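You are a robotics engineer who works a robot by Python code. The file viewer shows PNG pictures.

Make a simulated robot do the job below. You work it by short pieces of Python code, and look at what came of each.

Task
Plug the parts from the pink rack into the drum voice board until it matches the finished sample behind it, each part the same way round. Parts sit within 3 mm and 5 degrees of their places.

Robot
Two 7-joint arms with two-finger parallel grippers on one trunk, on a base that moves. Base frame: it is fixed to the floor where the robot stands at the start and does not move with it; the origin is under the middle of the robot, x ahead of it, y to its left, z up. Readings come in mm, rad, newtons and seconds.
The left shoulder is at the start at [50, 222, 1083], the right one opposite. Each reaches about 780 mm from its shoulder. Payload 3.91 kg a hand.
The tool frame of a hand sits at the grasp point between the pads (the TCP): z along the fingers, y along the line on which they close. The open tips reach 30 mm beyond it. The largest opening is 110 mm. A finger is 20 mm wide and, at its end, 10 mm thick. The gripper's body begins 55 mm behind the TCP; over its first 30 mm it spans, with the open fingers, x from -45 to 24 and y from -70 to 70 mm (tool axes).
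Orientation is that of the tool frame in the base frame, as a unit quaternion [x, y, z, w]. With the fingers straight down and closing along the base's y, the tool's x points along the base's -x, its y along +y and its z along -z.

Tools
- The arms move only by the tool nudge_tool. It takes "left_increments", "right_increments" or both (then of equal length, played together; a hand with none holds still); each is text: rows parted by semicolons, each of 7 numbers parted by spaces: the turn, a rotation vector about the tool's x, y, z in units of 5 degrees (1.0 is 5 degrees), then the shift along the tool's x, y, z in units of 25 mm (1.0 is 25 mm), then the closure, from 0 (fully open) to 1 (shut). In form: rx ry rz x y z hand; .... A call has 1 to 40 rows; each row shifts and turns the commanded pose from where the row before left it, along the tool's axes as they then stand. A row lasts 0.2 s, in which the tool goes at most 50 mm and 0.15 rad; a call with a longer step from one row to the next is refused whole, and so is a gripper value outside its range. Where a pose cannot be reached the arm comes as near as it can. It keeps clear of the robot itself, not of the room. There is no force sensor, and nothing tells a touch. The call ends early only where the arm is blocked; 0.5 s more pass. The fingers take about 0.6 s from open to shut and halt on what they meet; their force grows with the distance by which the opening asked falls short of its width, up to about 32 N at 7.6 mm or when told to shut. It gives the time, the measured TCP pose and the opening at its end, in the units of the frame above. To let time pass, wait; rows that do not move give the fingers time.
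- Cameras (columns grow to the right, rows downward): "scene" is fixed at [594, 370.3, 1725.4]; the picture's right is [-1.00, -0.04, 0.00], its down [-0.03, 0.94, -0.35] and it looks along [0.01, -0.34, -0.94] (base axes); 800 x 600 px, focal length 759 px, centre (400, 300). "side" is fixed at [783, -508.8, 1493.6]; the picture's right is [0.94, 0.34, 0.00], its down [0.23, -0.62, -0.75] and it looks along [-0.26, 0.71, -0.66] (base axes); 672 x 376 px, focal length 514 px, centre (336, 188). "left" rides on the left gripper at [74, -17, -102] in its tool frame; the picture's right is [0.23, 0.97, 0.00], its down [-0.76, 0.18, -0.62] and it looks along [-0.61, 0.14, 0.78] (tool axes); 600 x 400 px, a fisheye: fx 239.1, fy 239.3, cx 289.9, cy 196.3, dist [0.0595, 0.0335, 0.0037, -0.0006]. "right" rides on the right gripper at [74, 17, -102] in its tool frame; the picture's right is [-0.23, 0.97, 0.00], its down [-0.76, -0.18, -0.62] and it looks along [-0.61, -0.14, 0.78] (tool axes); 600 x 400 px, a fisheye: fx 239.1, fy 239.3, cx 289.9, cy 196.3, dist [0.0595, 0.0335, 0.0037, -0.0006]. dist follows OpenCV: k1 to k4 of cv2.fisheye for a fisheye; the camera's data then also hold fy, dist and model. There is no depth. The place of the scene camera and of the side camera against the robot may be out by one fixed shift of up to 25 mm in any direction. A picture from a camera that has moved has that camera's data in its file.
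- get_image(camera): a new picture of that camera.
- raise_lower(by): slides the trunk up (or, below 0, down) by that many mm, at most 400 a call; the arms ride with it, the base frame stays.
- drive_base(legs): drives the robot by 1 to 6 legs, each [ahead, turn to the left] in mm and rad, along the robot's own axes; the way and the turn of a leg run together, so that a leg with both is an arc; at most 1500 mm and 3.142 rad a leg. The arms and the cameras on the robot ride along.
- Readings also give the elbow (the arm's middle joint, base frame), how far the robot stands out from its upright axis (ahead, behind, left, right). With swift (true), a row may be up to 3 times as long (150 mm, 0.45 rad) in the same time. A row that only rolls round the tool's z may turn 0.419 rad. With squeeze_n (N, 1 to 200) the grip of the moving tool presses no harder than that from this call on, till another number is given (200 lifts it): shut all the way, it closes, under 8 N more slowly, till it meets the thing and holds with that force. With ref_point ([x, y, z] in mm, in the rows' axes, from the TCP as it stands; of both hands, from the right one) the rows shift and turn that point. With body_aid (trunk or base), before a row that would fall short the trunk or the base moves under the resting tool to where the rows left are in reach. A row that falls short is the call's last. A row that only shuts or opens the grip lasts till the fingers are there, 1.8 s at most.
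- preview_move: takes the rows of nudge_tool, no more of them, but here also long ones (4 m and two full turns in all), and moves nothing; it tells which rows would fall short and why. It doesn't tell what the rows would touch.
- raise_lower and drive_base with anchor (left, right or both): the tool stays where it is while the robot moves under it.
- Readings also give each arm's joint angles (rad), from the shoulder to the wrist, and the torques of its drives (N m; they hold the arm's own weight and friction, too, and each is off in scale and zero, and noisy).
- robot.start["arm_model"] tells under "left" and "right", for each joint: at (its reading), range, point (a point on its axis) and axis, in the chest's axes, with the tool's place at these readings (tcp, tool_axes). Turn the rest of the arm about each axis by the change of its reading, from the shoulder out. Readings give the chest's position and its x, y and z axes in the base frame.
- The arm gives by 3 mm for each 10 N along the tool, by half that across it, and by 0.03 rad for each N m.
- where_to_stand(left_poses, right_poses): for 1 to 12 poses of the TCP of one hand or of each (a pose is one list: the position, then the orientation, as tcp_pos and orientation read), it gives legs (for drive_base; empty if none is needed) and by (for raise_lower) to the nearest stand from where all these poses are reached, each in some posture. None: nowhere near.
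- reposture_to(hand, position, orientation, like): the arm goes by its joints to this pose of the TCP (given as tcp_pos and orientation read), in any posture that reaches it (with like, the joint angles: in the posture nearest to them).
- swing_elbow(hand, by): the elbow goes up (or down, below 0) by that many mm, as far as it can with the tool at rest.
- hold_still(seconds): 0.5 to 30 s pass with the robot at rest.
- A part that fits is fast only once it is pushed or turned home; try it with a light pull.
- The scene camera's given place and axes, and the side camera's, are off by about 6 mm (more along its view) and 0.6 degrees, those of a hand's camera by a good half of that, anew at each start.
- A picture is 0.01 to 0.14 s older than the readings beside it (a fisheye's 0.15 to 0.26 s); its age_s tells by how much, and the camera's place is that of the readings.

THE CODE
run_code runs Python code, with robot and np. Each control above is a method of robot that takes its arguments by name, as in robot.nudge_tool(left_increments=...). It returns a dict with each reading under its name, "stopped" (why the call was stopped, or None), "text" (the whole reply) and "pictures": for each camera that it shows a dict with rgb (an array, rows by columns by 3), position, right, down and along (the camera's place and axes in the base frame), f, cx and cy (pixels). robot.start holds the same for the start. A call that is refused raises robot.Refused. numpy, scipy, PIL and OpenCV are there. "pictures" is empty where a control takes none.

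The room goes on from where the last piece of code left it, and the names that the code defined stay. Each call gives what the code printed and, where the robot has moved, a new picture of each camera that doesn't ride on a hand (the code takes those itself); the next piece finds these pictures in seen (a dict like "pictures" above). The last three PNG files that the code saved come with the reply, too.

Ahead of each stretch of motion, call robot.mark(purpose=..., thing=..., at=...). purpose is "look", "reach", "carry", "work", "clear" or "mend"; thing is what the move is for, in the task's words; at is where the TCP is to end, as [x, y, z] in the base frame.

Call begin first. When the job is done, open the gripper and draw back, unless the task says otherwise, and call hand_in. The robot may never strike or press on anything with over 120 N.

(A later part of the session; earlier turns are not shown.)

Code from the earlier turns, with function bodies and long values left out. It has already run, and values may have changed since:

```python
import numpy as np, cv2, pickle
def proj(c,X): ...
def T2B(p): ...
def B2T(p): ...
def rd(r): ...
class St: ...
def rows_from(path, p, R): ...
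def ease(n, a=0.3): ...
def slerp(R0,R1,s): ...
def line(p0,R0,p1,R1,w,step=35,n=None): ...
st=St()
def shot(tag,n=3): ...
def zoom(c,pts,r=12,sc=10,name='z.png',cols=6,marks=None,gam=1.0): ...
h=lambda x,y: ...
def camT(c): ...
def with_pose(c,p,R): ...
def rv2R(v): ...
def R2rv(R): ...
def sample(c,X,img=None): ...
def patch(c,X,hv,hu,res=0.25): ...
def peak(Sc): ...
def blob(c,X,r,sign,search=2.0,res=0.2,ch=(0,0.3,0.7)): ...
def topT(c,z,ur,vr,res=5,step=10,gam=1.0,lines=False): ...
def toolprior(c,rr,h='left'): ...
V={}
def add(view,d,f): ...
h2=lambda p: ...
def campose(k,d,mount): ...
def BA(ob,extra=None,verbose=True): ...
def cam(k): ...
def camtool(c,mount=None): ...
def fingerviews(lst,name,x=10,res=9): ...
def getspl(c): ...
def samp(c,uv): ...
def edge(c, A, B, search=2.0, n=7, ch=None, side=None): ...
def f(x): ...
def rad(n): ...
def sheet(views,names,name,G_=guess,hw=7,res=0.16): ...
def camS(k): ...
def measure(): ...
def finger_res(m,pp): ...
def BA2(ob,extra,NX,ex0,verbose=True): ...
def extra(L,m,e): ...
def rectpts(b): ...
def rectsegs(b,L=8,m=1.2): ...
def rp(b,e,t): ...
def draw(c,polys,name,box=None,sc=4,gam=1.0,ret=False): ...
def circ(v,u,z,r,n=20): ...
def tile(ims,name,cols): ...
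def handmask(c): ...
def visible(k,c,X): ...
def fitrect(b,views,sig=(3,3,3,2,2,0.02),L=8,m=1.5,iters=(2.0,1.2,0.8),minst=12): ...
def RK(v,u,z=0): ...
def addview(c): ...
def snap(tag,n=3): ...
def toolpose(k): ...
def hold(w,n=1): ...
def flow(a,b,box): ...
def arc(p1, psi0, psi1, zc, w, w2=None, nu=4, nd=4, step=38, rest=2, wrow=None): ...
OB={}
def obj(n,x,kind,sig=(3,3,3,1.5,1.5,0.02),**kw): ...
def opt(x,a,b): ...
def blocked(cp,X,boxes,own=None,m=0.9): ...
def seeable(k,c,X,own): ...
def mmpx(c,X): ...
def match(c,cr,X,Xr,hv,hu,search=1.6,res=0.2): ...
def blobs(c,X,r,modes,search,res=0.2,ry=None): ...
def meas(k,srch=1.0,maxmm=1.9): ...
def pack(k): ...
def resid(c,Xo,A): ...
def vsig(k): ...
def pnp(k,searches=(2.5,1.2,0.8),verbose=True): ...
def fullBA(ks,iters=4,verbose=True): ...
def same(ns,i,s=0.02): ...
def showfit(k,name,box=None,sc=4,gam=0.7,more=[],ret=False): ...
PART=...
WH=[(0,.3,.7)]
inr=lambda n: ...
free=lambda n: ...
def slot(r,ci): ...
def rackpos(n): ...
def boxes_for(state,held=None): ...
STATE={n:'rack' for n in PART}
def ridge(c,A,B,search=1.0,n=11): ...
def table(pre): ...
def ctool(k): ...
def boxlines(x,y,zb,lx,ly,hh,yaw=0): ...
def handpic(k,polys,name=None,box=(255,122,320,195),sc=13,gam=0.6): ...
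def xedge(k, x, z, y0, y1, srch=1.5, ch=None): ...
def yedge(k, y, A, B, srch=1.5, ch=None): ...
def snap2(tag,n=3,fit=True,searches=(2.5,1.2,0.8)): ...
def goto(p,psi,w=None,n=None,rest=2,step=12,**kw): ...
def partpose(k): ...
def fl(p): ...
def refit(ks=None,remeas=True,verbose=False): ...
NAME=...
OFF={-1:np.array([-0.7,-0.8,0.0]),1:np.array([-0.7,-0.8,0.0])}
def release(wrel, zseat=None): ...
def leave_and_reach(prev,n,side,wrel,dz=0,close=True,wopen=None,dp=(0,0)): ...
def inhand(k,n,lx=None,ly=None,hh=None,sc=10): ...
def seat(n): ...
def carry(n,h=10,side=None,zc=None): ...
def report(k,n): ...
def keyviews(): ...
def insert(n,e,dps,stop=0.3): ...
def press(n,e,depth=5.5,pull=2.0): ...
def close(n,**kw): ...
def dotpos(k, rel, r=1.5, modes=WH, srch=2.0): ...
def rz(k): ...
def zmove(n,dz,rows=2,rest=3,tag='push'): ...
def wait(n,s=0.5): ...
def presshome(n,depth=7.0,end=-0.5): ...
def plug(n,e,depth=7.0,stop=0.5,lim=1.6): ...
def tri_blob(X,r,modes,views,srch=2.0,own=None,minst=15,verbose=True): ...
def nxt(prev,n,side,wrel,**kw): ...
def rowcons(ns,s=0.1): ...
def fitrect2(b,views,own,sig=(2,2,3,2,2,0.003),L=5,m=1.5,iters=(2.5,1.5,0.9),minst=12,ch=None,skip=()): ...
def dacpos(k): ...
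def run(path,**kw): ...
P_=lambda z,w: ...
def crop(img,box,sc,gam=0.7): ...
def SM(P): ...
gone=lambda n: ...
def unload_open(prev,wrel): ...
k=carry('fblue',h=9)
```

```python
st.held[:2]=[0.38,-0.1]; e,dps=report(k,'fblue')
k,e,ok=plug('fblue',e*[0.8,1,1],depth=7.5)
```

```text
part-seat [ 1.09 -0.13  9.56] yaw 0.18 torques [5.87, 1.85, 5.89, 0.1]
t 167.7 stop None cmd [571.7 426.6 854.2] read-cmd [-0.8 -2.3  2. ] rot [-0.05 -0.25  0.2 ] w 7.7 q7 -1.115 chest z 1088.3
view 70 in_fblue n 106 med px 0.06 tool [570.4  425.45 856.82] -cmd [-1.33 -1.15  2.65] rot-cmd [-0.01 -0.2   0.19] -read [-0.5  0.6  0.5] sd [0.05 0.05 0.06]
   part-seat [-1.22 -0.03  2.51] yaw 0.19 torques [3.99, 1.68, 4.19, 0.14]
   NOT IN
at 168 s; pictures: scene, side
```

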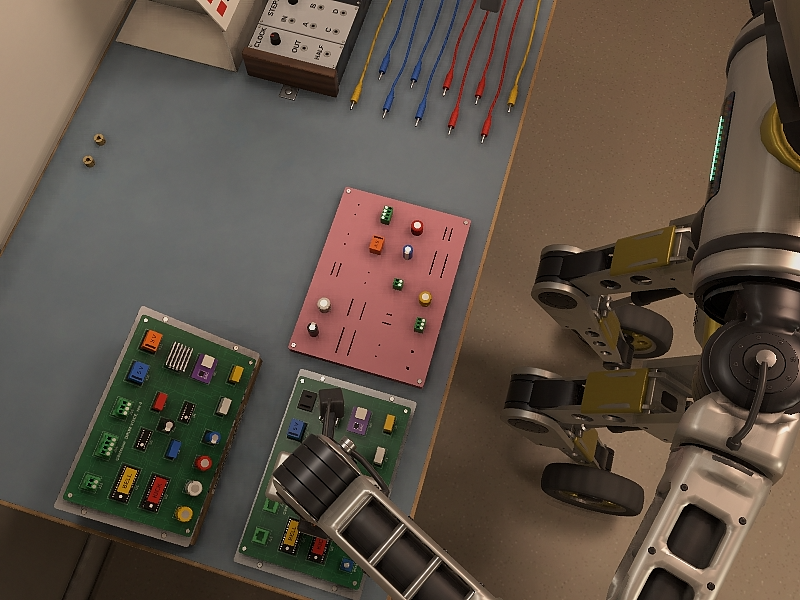

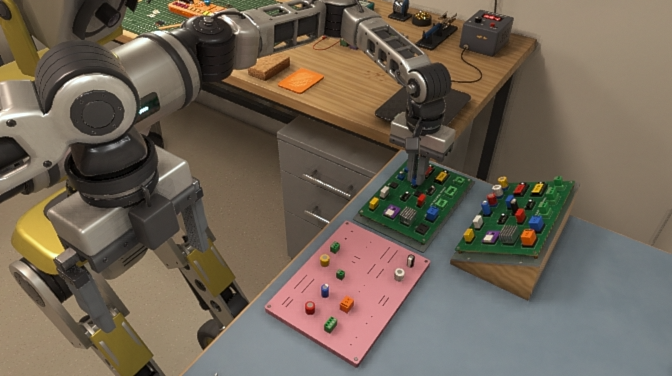

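```python
def retry(n,e,gain=0.75):
    c=B2T(st.p); robot.mark(purpose='mend',thing=NAME[n],at=fl(c+st.off-e))
    zt=c[2]+st.off[2]; d=-e[:2]*gain
    pts=[[c[0],c[1],zt-0.3],[c[0]+d[0]/2,c[1]+d[1]/2,zt-0.3],[c[0]+d[0],c[1]+d[1],zt-0.6],[c[0]+d[0],c[1]+d[1],zt-1.3]]+[[c[0]+d[0],c[1]+d[1],zt-e[2]+0.3]]*3
    run([(T2B(p),st.R,0) for p in pts]); k=snap2('in_'+n); V[k]['vs']=np.array([1,1,1,2,2,2.]); e,_=report(k,n); st.zs=toolpose(k)[0][2]-e[2]; return k,e
k,e=retry('fblue',e)
if e[2]<1.4: k,e=presshome('fblue',7.5)
tile([inhand(k,'fblue')],'a.png',1)
```

```text
t 169.2 stop None cmd [572.6 426.6 854.6] read-cmd [-0.1 -0.7 -1.8] rot [ 0.09 -0.07  0.04] w 7.7 q7 -1.115 chest z 1088.2
view 71 in_fblue n 103 med px 0.06 tool [571.61 425.41 854.37] -cmd [-1.03 -1.2  -0.24] rot-cmd [-0.02 -0.07  0.17] -read [-0.  -0.4  0.5] sd [0.05 0.05 0.06]
   part-seat [-0.09 -0.06  0.06] yaw 0.17 torques [5.51, 2.17, 5.77, 0.59]
t 170.5 stop None cmd [572.6 426.6 846.8] read-cmd [-0.1 -1.2  6.7] rot [ 0.27 -0.21  0.2 ] w 7.7 q7 -1.115 chest z 1088.1
view 72 push_fblue n 104 med px 0.06 tool [571.72 425.45 853.53] -cmd [-0.93 -1.16  6.72] rot-cmd [ 0.18 -0.14  0.24] -read [-0.5 -0.1 -0.9] sd [0.05 0.05 0.06]
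   part-seat [ 0.06  0.1  -0.78] yaw 0.24 torques [2.7, 0.51, 2.78, 0.52]
x from bottom front 0.04 top front 0.79 top rear 0.55 | y sides -4.51 4.71 mid 0.10
at 171 s; pictures: scene, side, a.png
```

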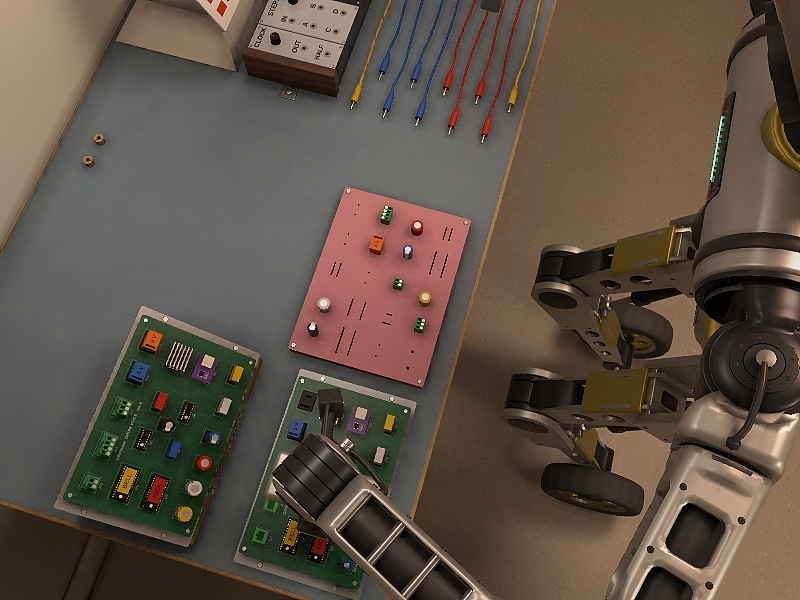

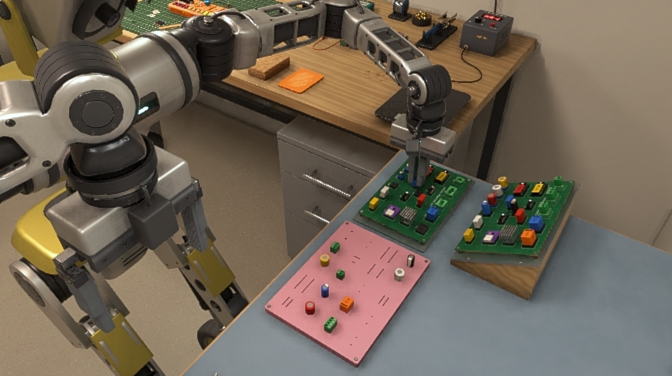

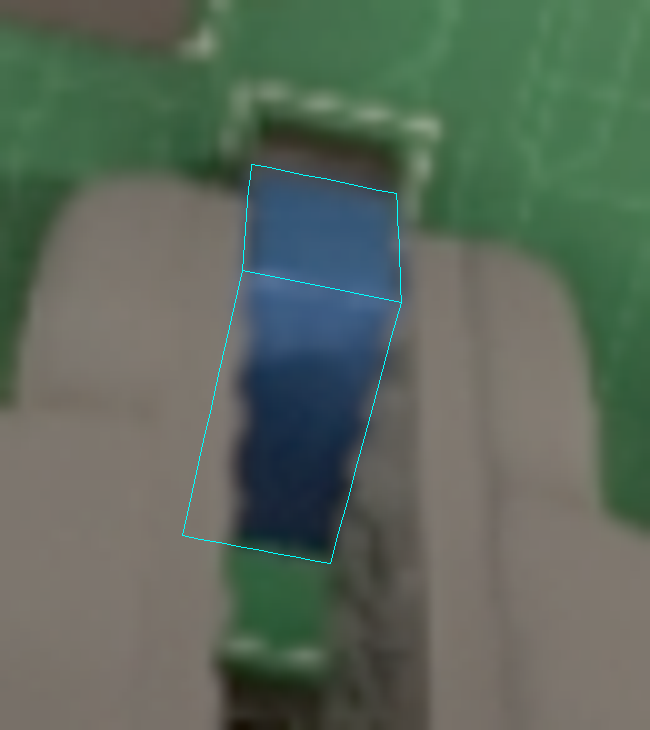

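```python
PART.update(t2=('C',2,11,10.2,13.8,0),t3=('D',1,11,15.3,13.8,0),t4=('B',4,11,20.4,13.8,1))
def fullbox(p,lv,lu,hh):
    t=rectpts([p[0],p[1],p[2]+hh,lv,lu,0]); b=rectpts([p[0],p[1],p[2],lv,lu,0]); return [t,(b,(255,255,0))]
def around(k,p,polys,hw=22,sc=8):
    q=proj(camS(k),np.asarray(p)+[0,0,7])[0].astype(int); return draw(camS(k),polys,None,(q[0]-hw,q[1]-hw,q[0]+hw,q[1]+hw),sc,0.75,True)
ims=[]
for n,vs in [('t4',(15,20,36,68)),('t3',(4,50,60,55)),('t2',(4,11,36,31))]:
    p=rackpos(n); ims+=[around(k,p,fullbox(p,*PART[n][2:5]),24,7) for k in vs]
    print(n,np.mean([OB[q]['x'][:3] for q in OB if q.startswith('d_'+n)],0)-p)
tile(ims,'a.png',4)
ims=[]
for n,vs in [('cblack',(4,55,60,2)),('cblue',(11,36,68,15))]:
    p=rackpos(n); X=tri_blob(p+[0,0,20],3.0,WH,vs,own=n,srch=3); print(n,None if X is None else X-p)
    ims+=[around(k,p,[circ(p[0],p[1],p[2]+20,5),(circ(*p,5),(255,255,0))],24,7) for k in vs]
p=rackpos('kw'); ims+=[around(k,p,[circ(p[0],p[1],p[2]+16,8),(circ(*p,8),(255,255,0))],24,7) for k in (4,60)]
p=rackpos('kr'); ims+=[around(k,p,[circ(p[0],p[1],p[2]+16,8),(circ(*p,8),(255,255,0))],24,7) for k in (15,36)]
tile(ims,'b.png',4); table(('d_k','pot_','s_k'))
for n in('kr','kw','ky'): print(n,rackpos(n)-slot(*PART[n][:2]))
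```

```text
t4 [ 2.8721  0.056  14.0816]
t3 [-2.878  -0.151  14.0815]
t2 [-2.9613 -0.0928 14.0814]
cblack None
[36, 68] [0.2, 0.2]
cblue [-0.4134 -1.3169 21.7609]
d_kick [619.14 221.37 817.25   0.     0.  ] 0.0 [0.09 0.11 0.16] 12
d_kr [575.81  62.33 828.77   0.     0.  ] 0.0 [0.12 0.12 0.15] 18
d_ky [538.49 154.88 828.76   0.     0.  ] 0.0 [0.1  0.1  0.15] 22
d_kw [658.48 199.93 828.76   0.     0.  ] 0.0 [0.1  0.11 0.15] 10
s_kick [571.73 474.72 818.97  19.89  37.85] 0.09 [0.14 0.2  0.15] 47
s_ky [535.71 486.74 821.22  12.62  12.24] 0.09 [0.17 0.21 0.18] 21
s_kw [535.74 457.76 821.22  12.62  12.24] 0.09 [0.15 0.18 0.18] 50
s_kr [535.78 428.82 821.22  12.62  12.24] 0.09 [0.14 0.16 0.18] 87
pot_kr [535.78 428.81 829.99   0.     0.  ] 0.0 [0.14 0.16 0.2 ] 50
pot_kw [535.74 457.76 829.99   0.     0.  ] 0.0 [0.15 0.18 0.2 ] 26
pot_ky [535.71 486.74 829.99   0.     0.  ] 0.0 [0.17 0.21 0.2 ] 10
kr [-1.6944  6.6526  0.    ]
kw [-2.6309  9.2565  0.    ]
ky [3.112  9.4058 0.    ]
at 171 s; pictures: a.png, b.png
```

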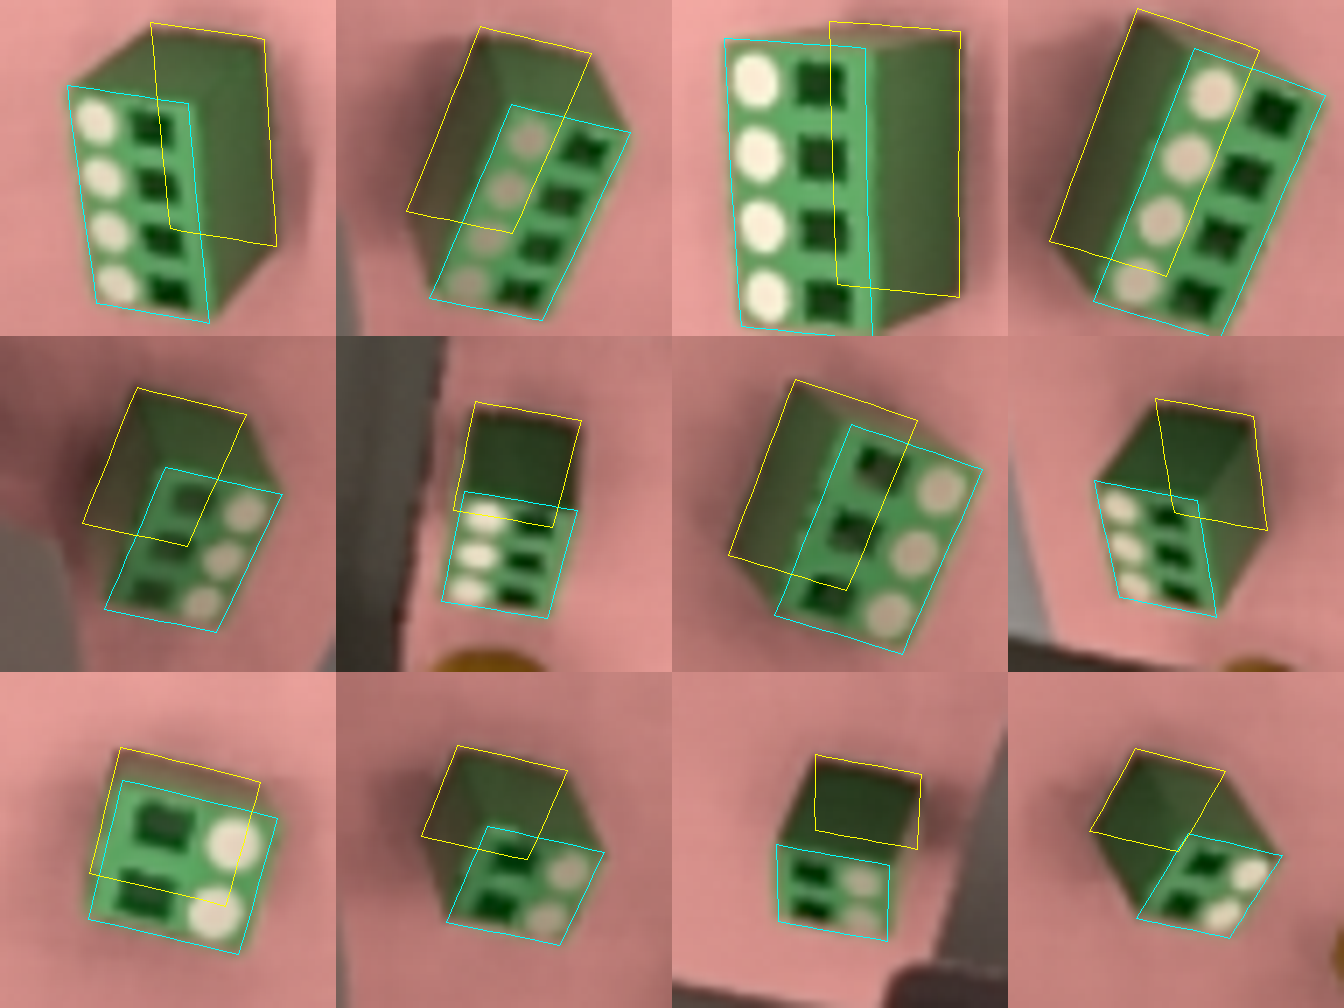

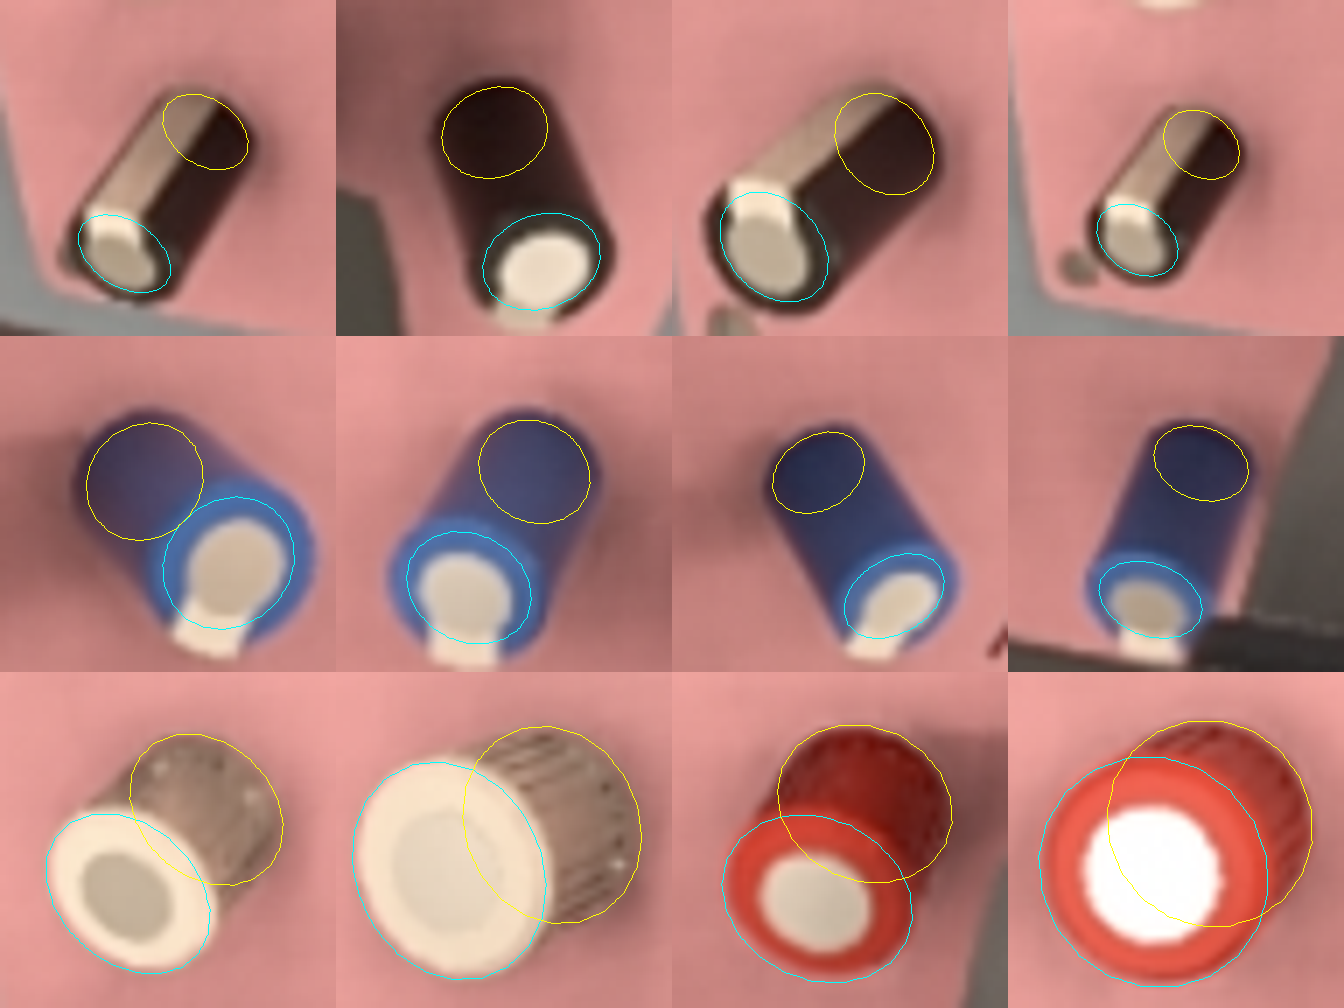

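```python
PART.update(cblack=('A',0,12.5,12.5,20,1),cblue=('C',3,12.5,12.5,20,0))
OFF[-1]=np.array([-0.75,0.1,0.5])
k=nxt('fblue','t4',-1,17,wopen=22)
tile([inhand(k,'t4'),showfit(k,None,(120,0,450,240),3,ret=True)],'a.png',2)
```

```text
t 171.2 stop None cmd [572.6 426.6 851.7] read-cmd [-0.3 -1.5  0.3] rot [ 0.02 -0.16  0.04] w 16.8 q7 -1.114 chest z 1087.9
t 176.5 stop None cmd [620.2  55.7 846. ] read-cmd [-1.  -0.8 -0.5] rot [ 0.02 -0.16  0.01] w 10.6 q7 -0.304 chest z 1092.3
view 73 grip_t4 n 45 med px 0.05 tool [619.78  54.82 846.68] -cmd [-0.42 -0.85  0.64] rot-cmd [ 0.09 -0.18  0.12] -read [-0.   0.9  0.6] sd [0.08 0.06 0.09]
slot in tool frame [-0.9   0.43 34.14]
x from bottom front -1.13 top front nan top rear -0.80 | y sides -6.04 6.40 mid 0.18
at 177 s; pictures: scene, side, a.png
```

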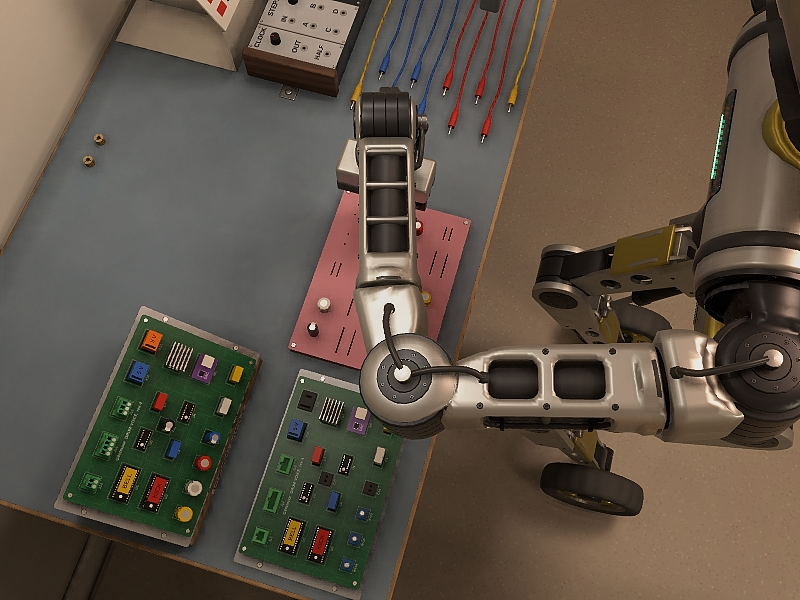

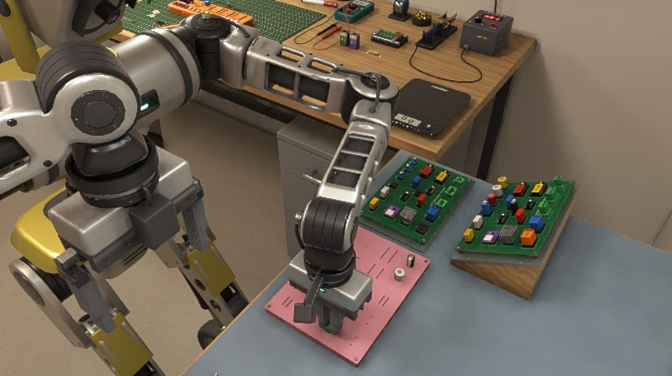

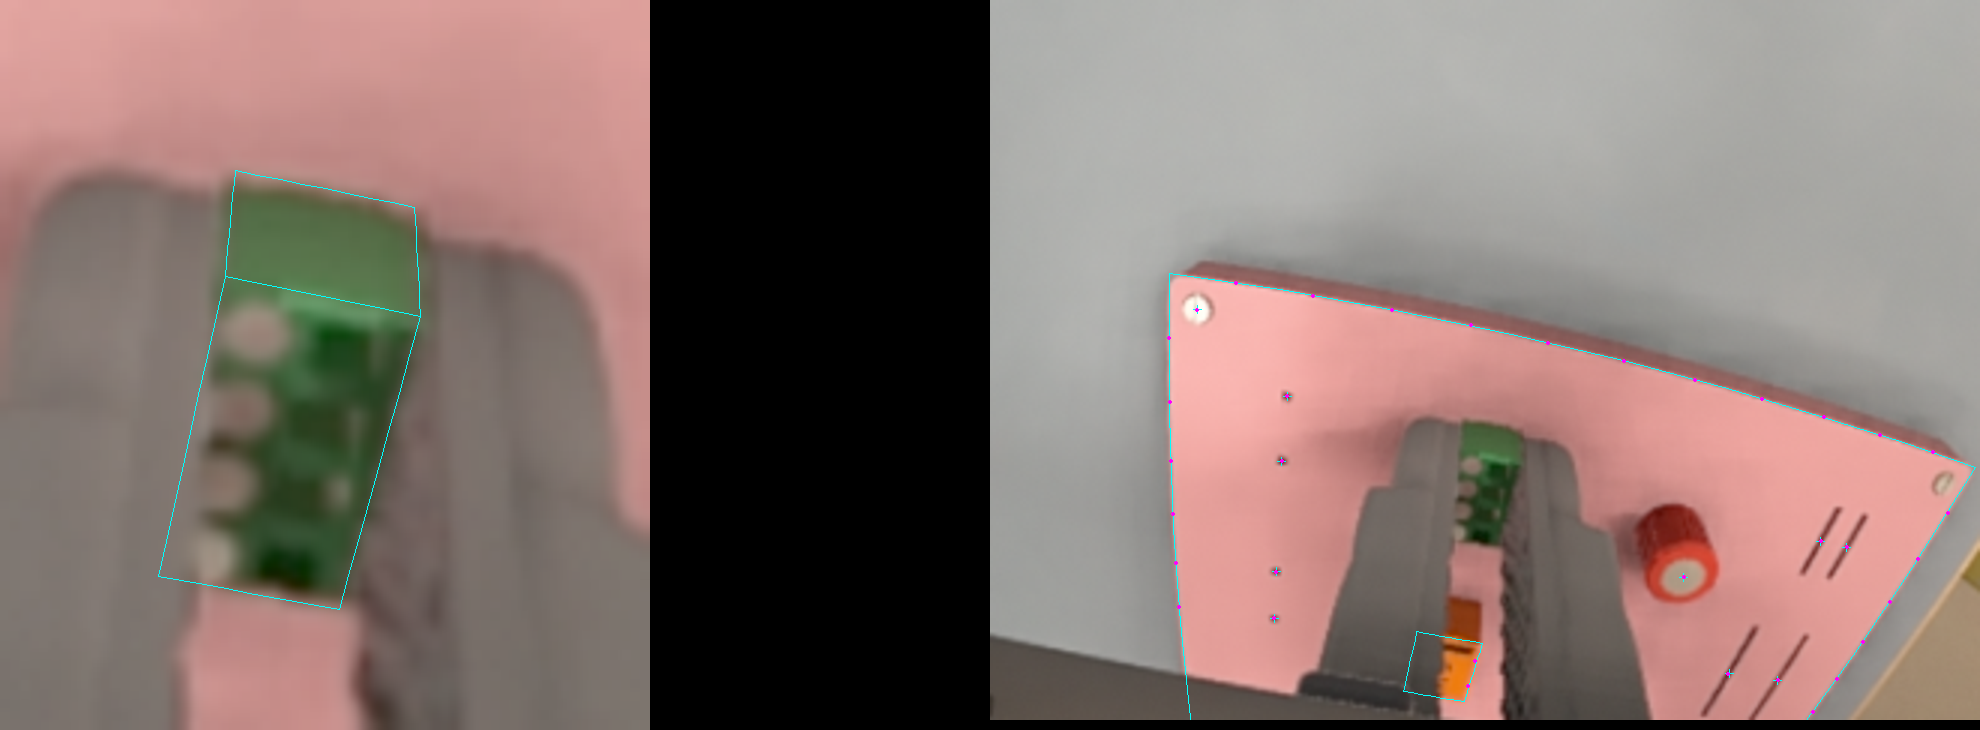

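```python
st.held[0]=-0.95; OFF[1]=np.array([-0.85,-1.15,0.3])
k=carry('t4',h=12)
refit(keyviews()); e,dps=report(k,'t4')
def screws(k,n,ysign):
    m=int(n[1]); out=[]
    for j in range(m):
        q=dotpos(k,np.array([5.08*((m-1)/2-j),2.9*ysign,-14.08]),1.8,[(.7,-.4,.5)],1.4)
        if q is not None: out.append(q[:2])
    return np.array(out)
print(screws(k,'t4',-1),screws(st.kg,'t4',-1))
tile([inhand(k,'t4'),showfit(k,None,(120,0,450,240),3,ret=True)],'a.png',2); table(('s_t',))
```

```text
t 183.4 stop None cmd [640.5 446.1 867.3] read-cmd [ 0.  -2.2  0.8] rot [ 0.16  0.02 -0.05] w 10.6 q7 1.874 chest z 1096.7
view 74 hover_t4 n 101 med px 0.15 tool [640.03 444.34 868.6 ] -cmd [-0.5  -1.79  1.34] rot-cmd [ 0.17 -0.03  0.05] -read [-0.2  0.  -0.3] sd [0.07 0.07 0.12]
   part-seat [ 0.37 -0.54 13.04] yaw 0.05 torques [7.55, 2.0, 5.87, 0.5]
   part-seat [ 0.41 -0.5  13.1 ] yaw 0.06 torques [7.55, 2.0, 5.87, 0.5]
[[-1.15 -0.02]
 [-1.23 -0.02]
 [-1.19  0.17]
 [-1.26  0.27]] [[-1.18 -0.11]
 [-1.17  0.09]
 [-1.22  0.25]
 [-1.09  0.12]]
x from bottom front nan top front nan top rear -0.81 | y sides -6.13 5.59 mid -0.27
s_t2 [639.72 484.95 821.37  15.07  14.99] 0.08 [0.15 0.17 0.16] 92
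s_t4 [639.7  444.08 821.37  15.08  25.24] 0.08 [0.13 0.15 0.16] 196
s_t3 [639.74 401.17 821.37  15.07  19.91] 0.08 [0.12 0.13 0.16] 335
at 183 s; pictures: scene, side, a.png
```

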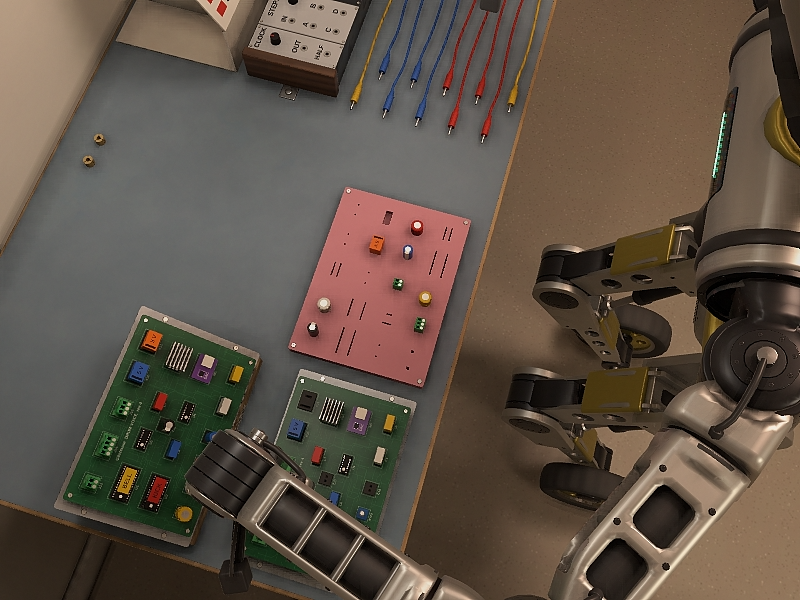

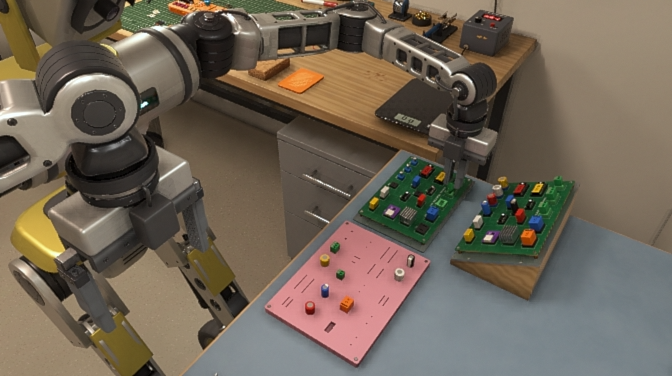

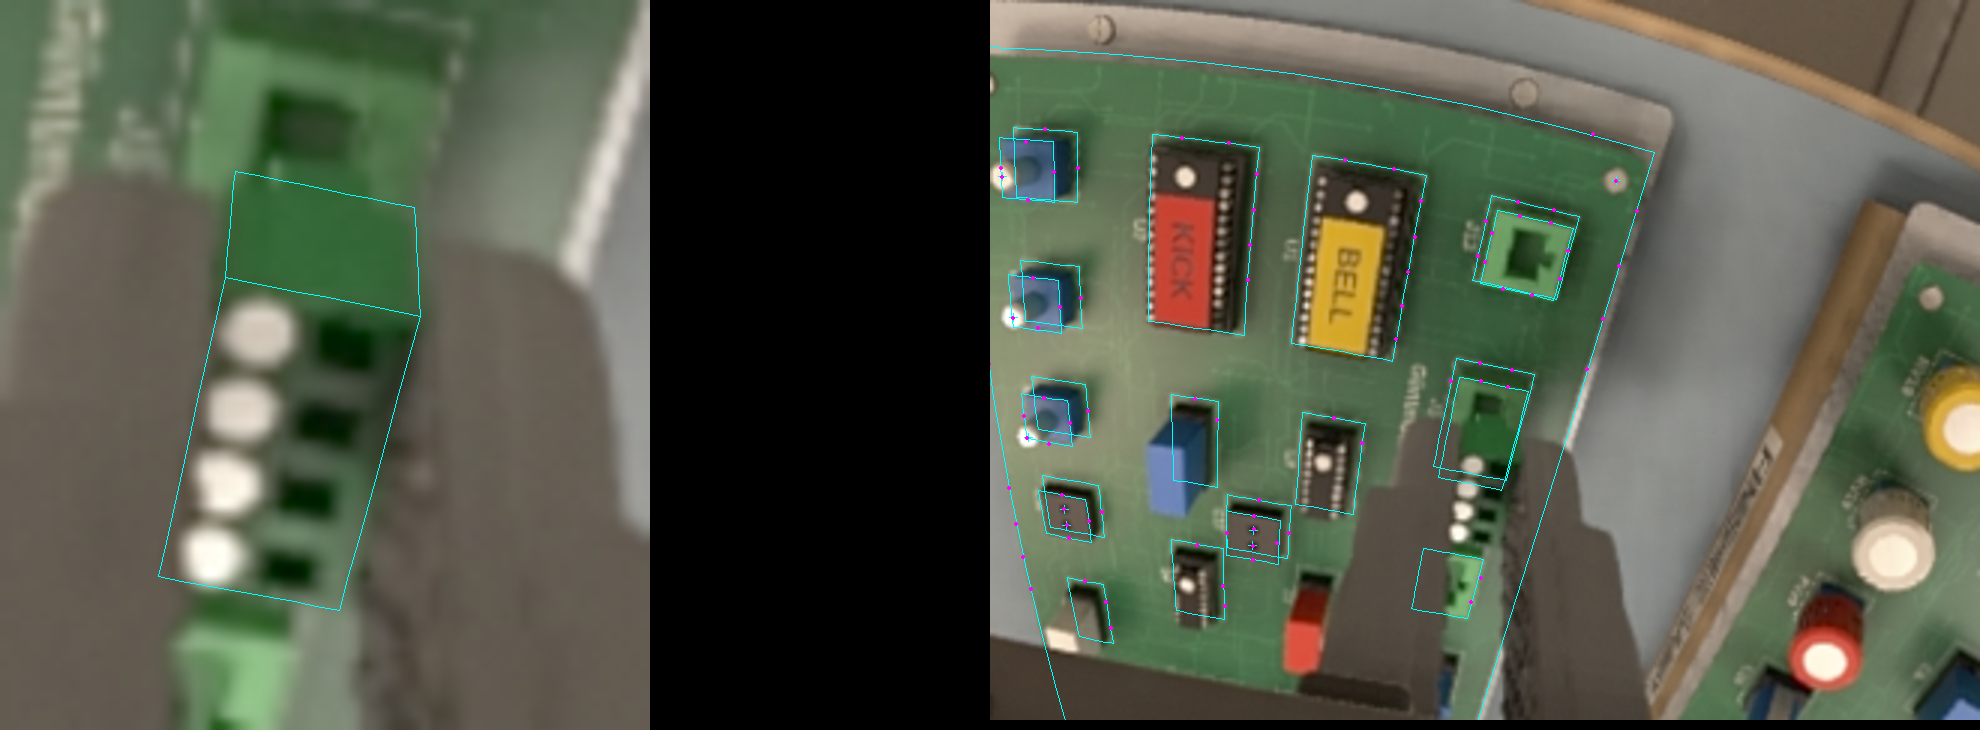

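```python
def blend(e,mean=(-0.87,-1.15)):
    o=st.off; d=o[:2]-np.array(mean); g=np.array([0.7 if abs(d[0])<0.7 else 0.3,0.55])
    e=e.copy(); e[:2]-=d*(1-g); e[2]-=0.6*(o[2]-0.3); return e
st.held[:2]=[-1.15,0.0]; e,dps=report(k,'t4')
k,e,ok=plug('t4',blend(e),depth=10.5,lim=2.0)
if ok: k,e=zmove('t4',1.6,rows=2,rest=3,tag='pull')
print(screws(k,'t4',-1).mean(0)); tile([inhand(k,'t4')],'a.png',1)
```

```text
part-seat [ 0.41 -0.7  13.1 ] yaw 0.06 torques [7.55, 2.0, 5.87, 0.5]
t 184.9 stop None cmd [640.2 446.6 855.3] read-cmd [-0.3 -0.2  0.2] rot [ 0.16  0.02 -0.05] w 10.6 q7 1.871 chest z 1096.7
view 75 in_t4 n 84 med px 0.09 tool [639.43 444.75 856.12] -cmd [-0.82 -1.83  0.82] rot-cmd [ 0.13 -0.    0.01] -read [-0.1 -1.5  0.1] sd [0.06 0.06 0.11]
   part-seat [-0.27 -0.4   0.6 ] yaw 0.02 torques [7.86, 2.3, 5.89, 0.41]
t 186.2 stop None cmd [640.2 446.6 845. ] read-cmd [ 0.1 -0.2  9.6] rot [-0.07 -0.09 -0.05] w 10.6 q7 1.864 chest z 1095.9
view 76 push_t4 n 86 med px 0.10 tool [639.59 445.07 855.28] -cmd [-0.66 -1.52 10.27] rot-cmd [-0.03 -0.19  0.02] -read [ 0.3 -0.6  0.1] sd [0.06 0.06 0.11]
   part-seat [ 0.01 -0.18 -0.23] yaw 0.03 torques [1.93, 1.59, 0.75, -0.31]
t 187.3 stop None cmd [640.2 446.6 856.9] read-cmd [ 0.2 -0.2 -2.2] rot [-0.09  0.07 -0.12] w 10.6 q7 1.868 chest z 1096.8
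view 77 pull_t4 n 82 med px 0.09 tool [639.72 445.13 855.35] -cmd [-0.53 -1.46 -1.53] rot-cmd [-0.08  0.01 -0.03] -read [-0.6 -1.5  0. ] sd [0.06 0.06 0.11]
   part-seat [ 0.01 -0.15 -0.16] yaw -0.02 torques [8.72, 3.59, 6.81, -0.18]
   readings z - seat 0.20
[-1.2075  0.1075]
x from bottom front -0.96 top front nan top rear -0.59 | y sides -6.12 6.04 mid -0.04
at 187 s; pictures: scene, side, a.png
```

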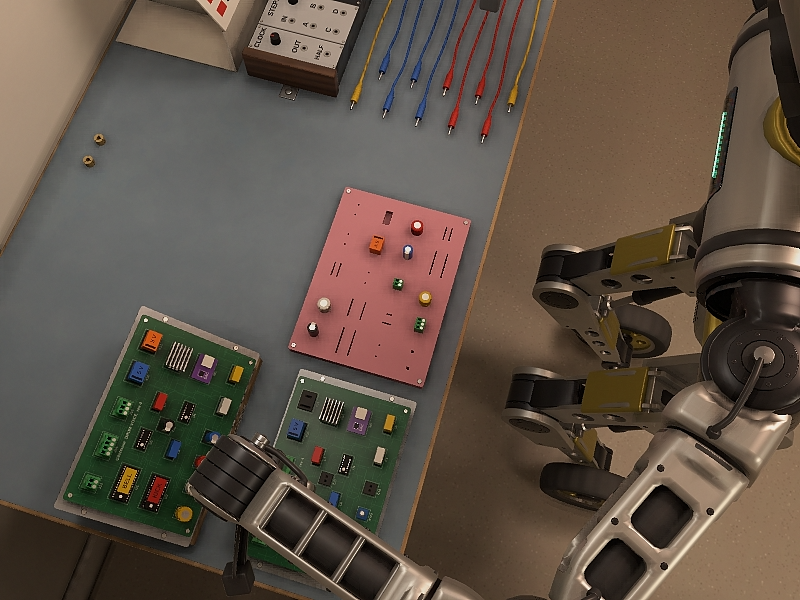

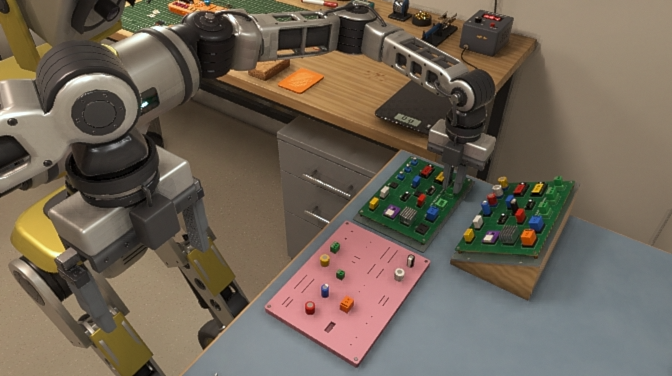

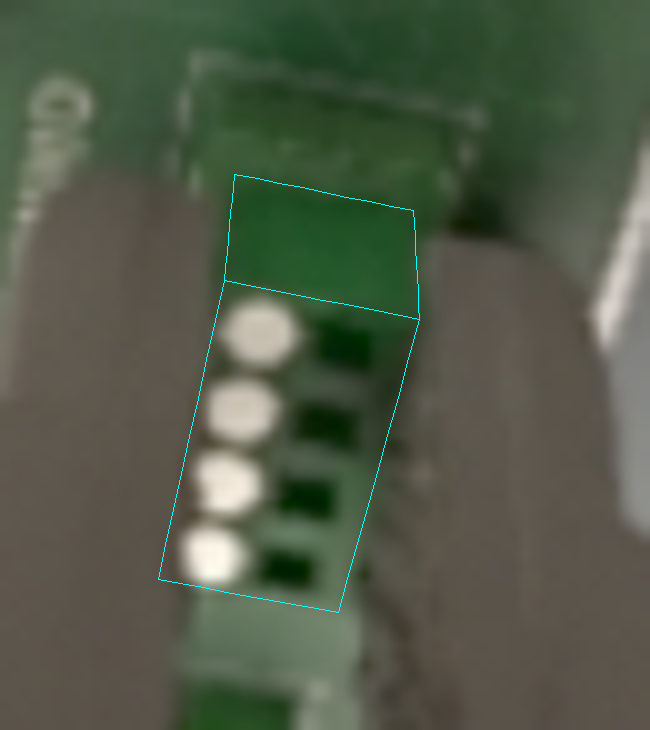

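```python
k,e=wait('t4')
```

```text
view 78 pull_wait_t4 n 88 med px 0.10 tool [639.7  445.13 855.36] -cmd [-0.55 -1.45 -1.52] rot-cmd [-0.09 -0.   -0.03] -read [-0.6 -1.6  0.1] sd [0.05 0.06 0.11]
   part-seat [ 0.01 -0.15 -0.15] yaw -0.03 torques [8.92, 3.69, 6.7, -0.01]
   t 187.8 readings z - seat 0.21
at 188 s; pictures: scene, side
```

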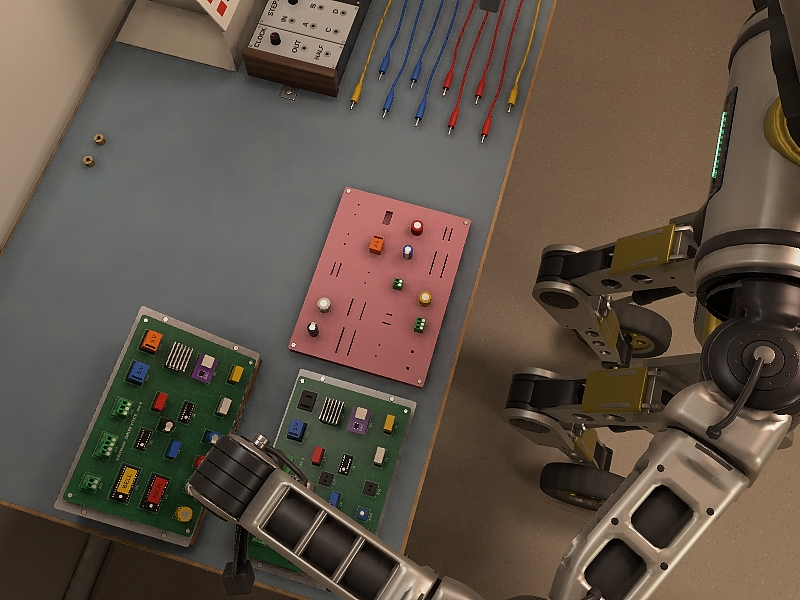

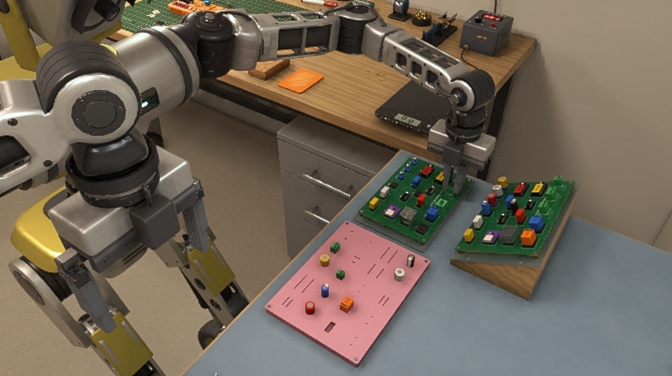

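```python
OFF[1]=np.array([-0.5,-0.9,0.9])
k=nxt('t4','cblack',1,19,wopen=23)
def cyl(k,r,hh,name=None,sc=10):
    x,y,zb=st.held; return handpic(k,[circ(x,y,zb-hh,r),(circ(x,y,zb,r),(255,255,0)),circ(x,y,zb-hh,r*0.6)],sc=sc,box=(255,127,320,200))
def cylpos(k,r,hh):
    # x from the front of the foot and from both ends of the top
    x,y,zb=st.held
    a=xedge(k,x+r,zb,y-1.2,y+1.2)-r; b=xedge(k,x+r,zb-hh,y-1.2,y+1.2)-r; c=xedge(k,x-r,zb-hh,y-1.2,y+1.2)+r
    print('x from foot %.2f top front %.2f top rear %.2f'%(a,b,c))
cylpos(k,6.25,20)
tile([cyl(k,6.25,20),showfit(k,None,(120,0,450,240),3,ret=True)],'a.png',2)
```

```text
t 188.4 stop None cmd [640.2 446.6 856.9] read-cmd [-0.7  0.4 -0.5] rot [-0.16 -0.02 -0.05] w 19.0 q7 1.864 chest z 1096.9
t 192.4 stop None cmd [661.5 236.5 849.6] read-cmd [ 0.1 -0.3 -0.4] rot [-0.16 -0.02 -0.15] w 11.4 q7 2.4 chest z 1094.4
view 79 grip_cblack n 65 med px 0.06 tool [661.12 235.86 849.27] -cmd [-0.41 -0.64 -0.35] rot-cmd [-0.11  0.01 -0.02] -read [ 0.1 -0.   0. ] sd [0.06 0.06 0.13]
slot in tool frame [-0.19 -0.09 36.75]
x from foot -0.53 top front -1.15 top rear nan
at 192 s; pictures: scene, side, a.png
```

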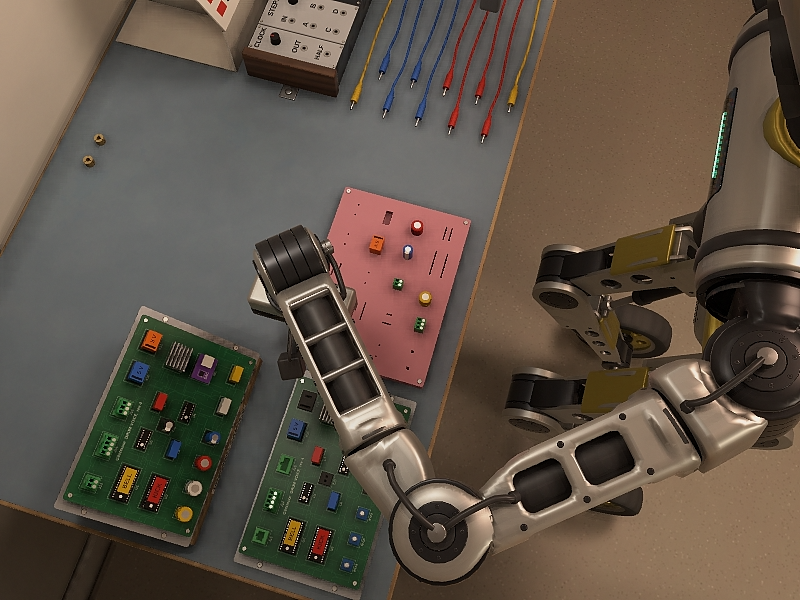

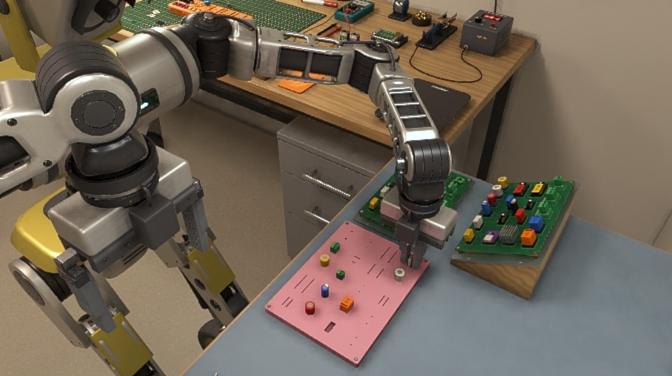

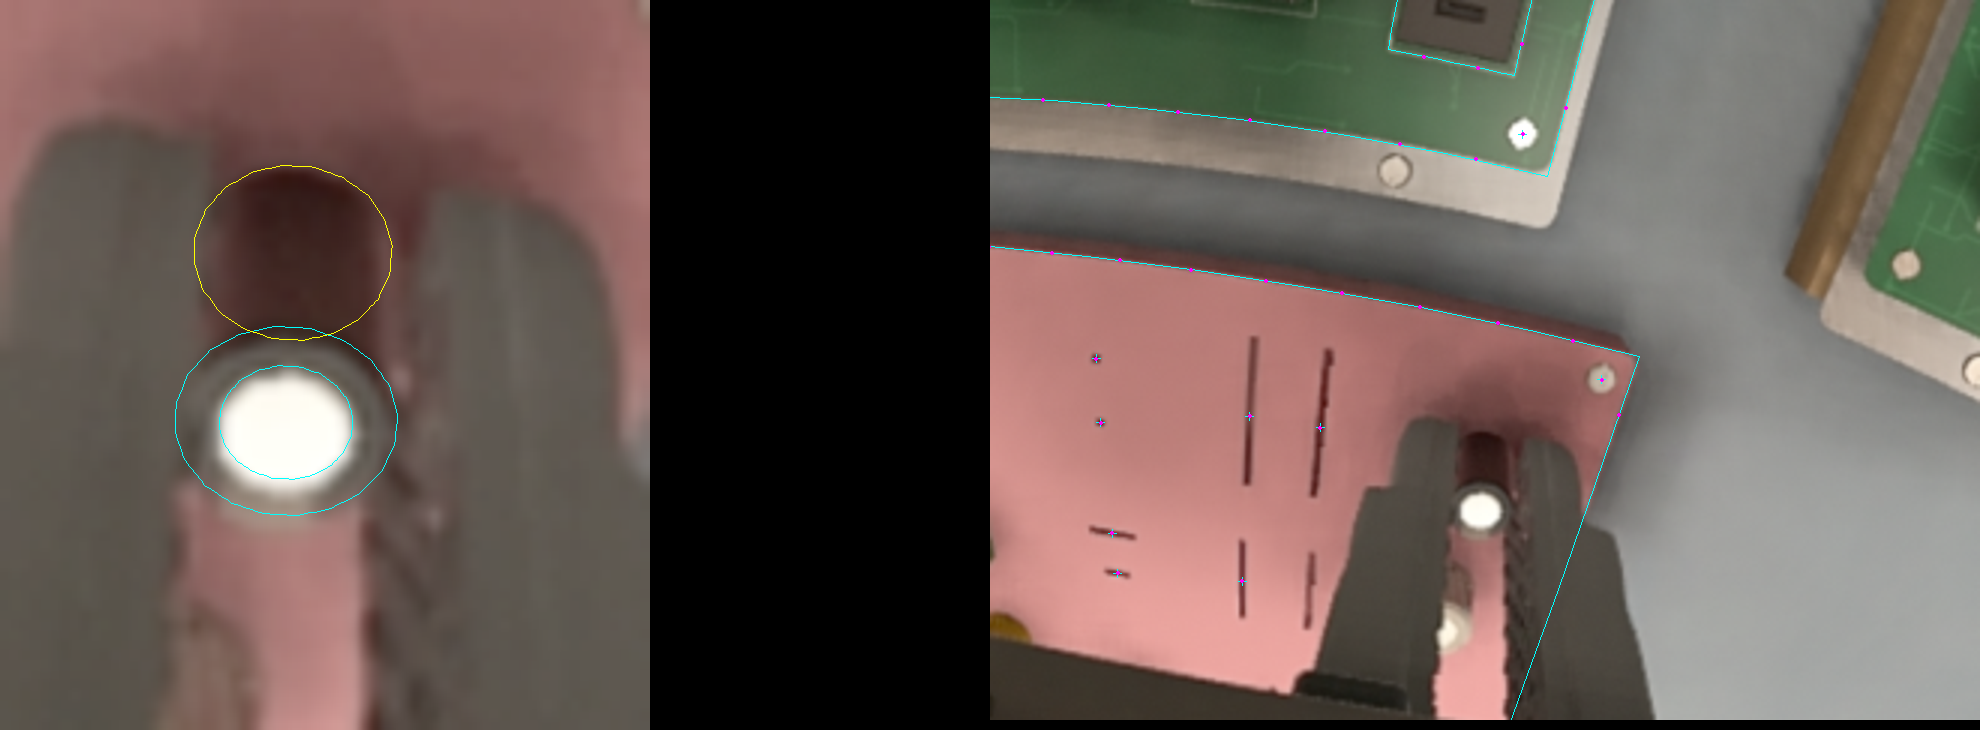

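```python
st.held[0]=-0.3; OFF[-1]=np.array([-0.85,-1.15,0.3])
k=carry('cblack',h=10)
refit(keyviews()); e,dps=report(k,'cblack'); cylpos(k,6.25,20)
for j in(k-1,k): print(dotpos(j,np.array([0,0,-20.3]),3.7,WH))
tile([cyl(k,6.25,20),showfit(k,None,(120,0,450,240),3,ret=True)],'a.png',2); table(('h_c','s_c'))
```

```text
t 199.3 stop None cmd [589.6 403.9 865.4] read-cmd [-1.  -1.3 -0.5] rot [ 0.09 -0.07  0.05] w 11.4 q7 -1.059 chest z 1095.8
view 80 hover_cblack n 86 med px 0.06 tool [588.67 402.51 865.28] -cmd [-0.97 -1.38 -0.12] rot-cmd [ 0.   -0.11  0.12] -read [-0.  -0.2 -0.2] sd [0.06 0.06 0.07]
   part-seat [-0.05 -0.23  9.58] yaw 0.12 torques [6.56, 2.15, 5.98, 0.34]
   part-seat [-0.06 -0.23  9.59] yaw 0.12 torques [6.56, 2.15, 5.98, 0.34]
x from foot nan top front nan top rear -1.24
[-0.7   0.07 36.75]
[-0.55  0.2  36.75]
s_chipA [605.77 425.14 818.95  12.22  23.04] 0.09 [0.11 0.14 0.15] 56
s_cblack [588.8  403.05 818.95  13.9   13.89] 0.09 [0.11 0.12 0.15] 121
s_chipD [571.88 381.16 818.94  12.22  23.04] 0.09 [0.1  0.12 0.15] 77
s_cblue [535.9  399.   818.95  13.9   13.89] 0.09 [0.12 0.12 0.15] 166
h_cblack0 [588.73 400.55 818.93   0.     0.  ] 0.0 [0.12 0.14 0.16] 84
h_cblack1 [588.78 405.51 818.94   0.     0.  ] 0.0 [0.12 0.14 0.16] 70
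h_cblue0 [535.87 396.32 818.94   0.     0.  ] 0.0 [0.13 0.14 0.16] 92
h_cblue1 [535.83 401.3  818.94   0.     0.  ] 0.0 [0.13 0.14 0.16] 84
at 199 s; pictures: scene, side, a.png
```

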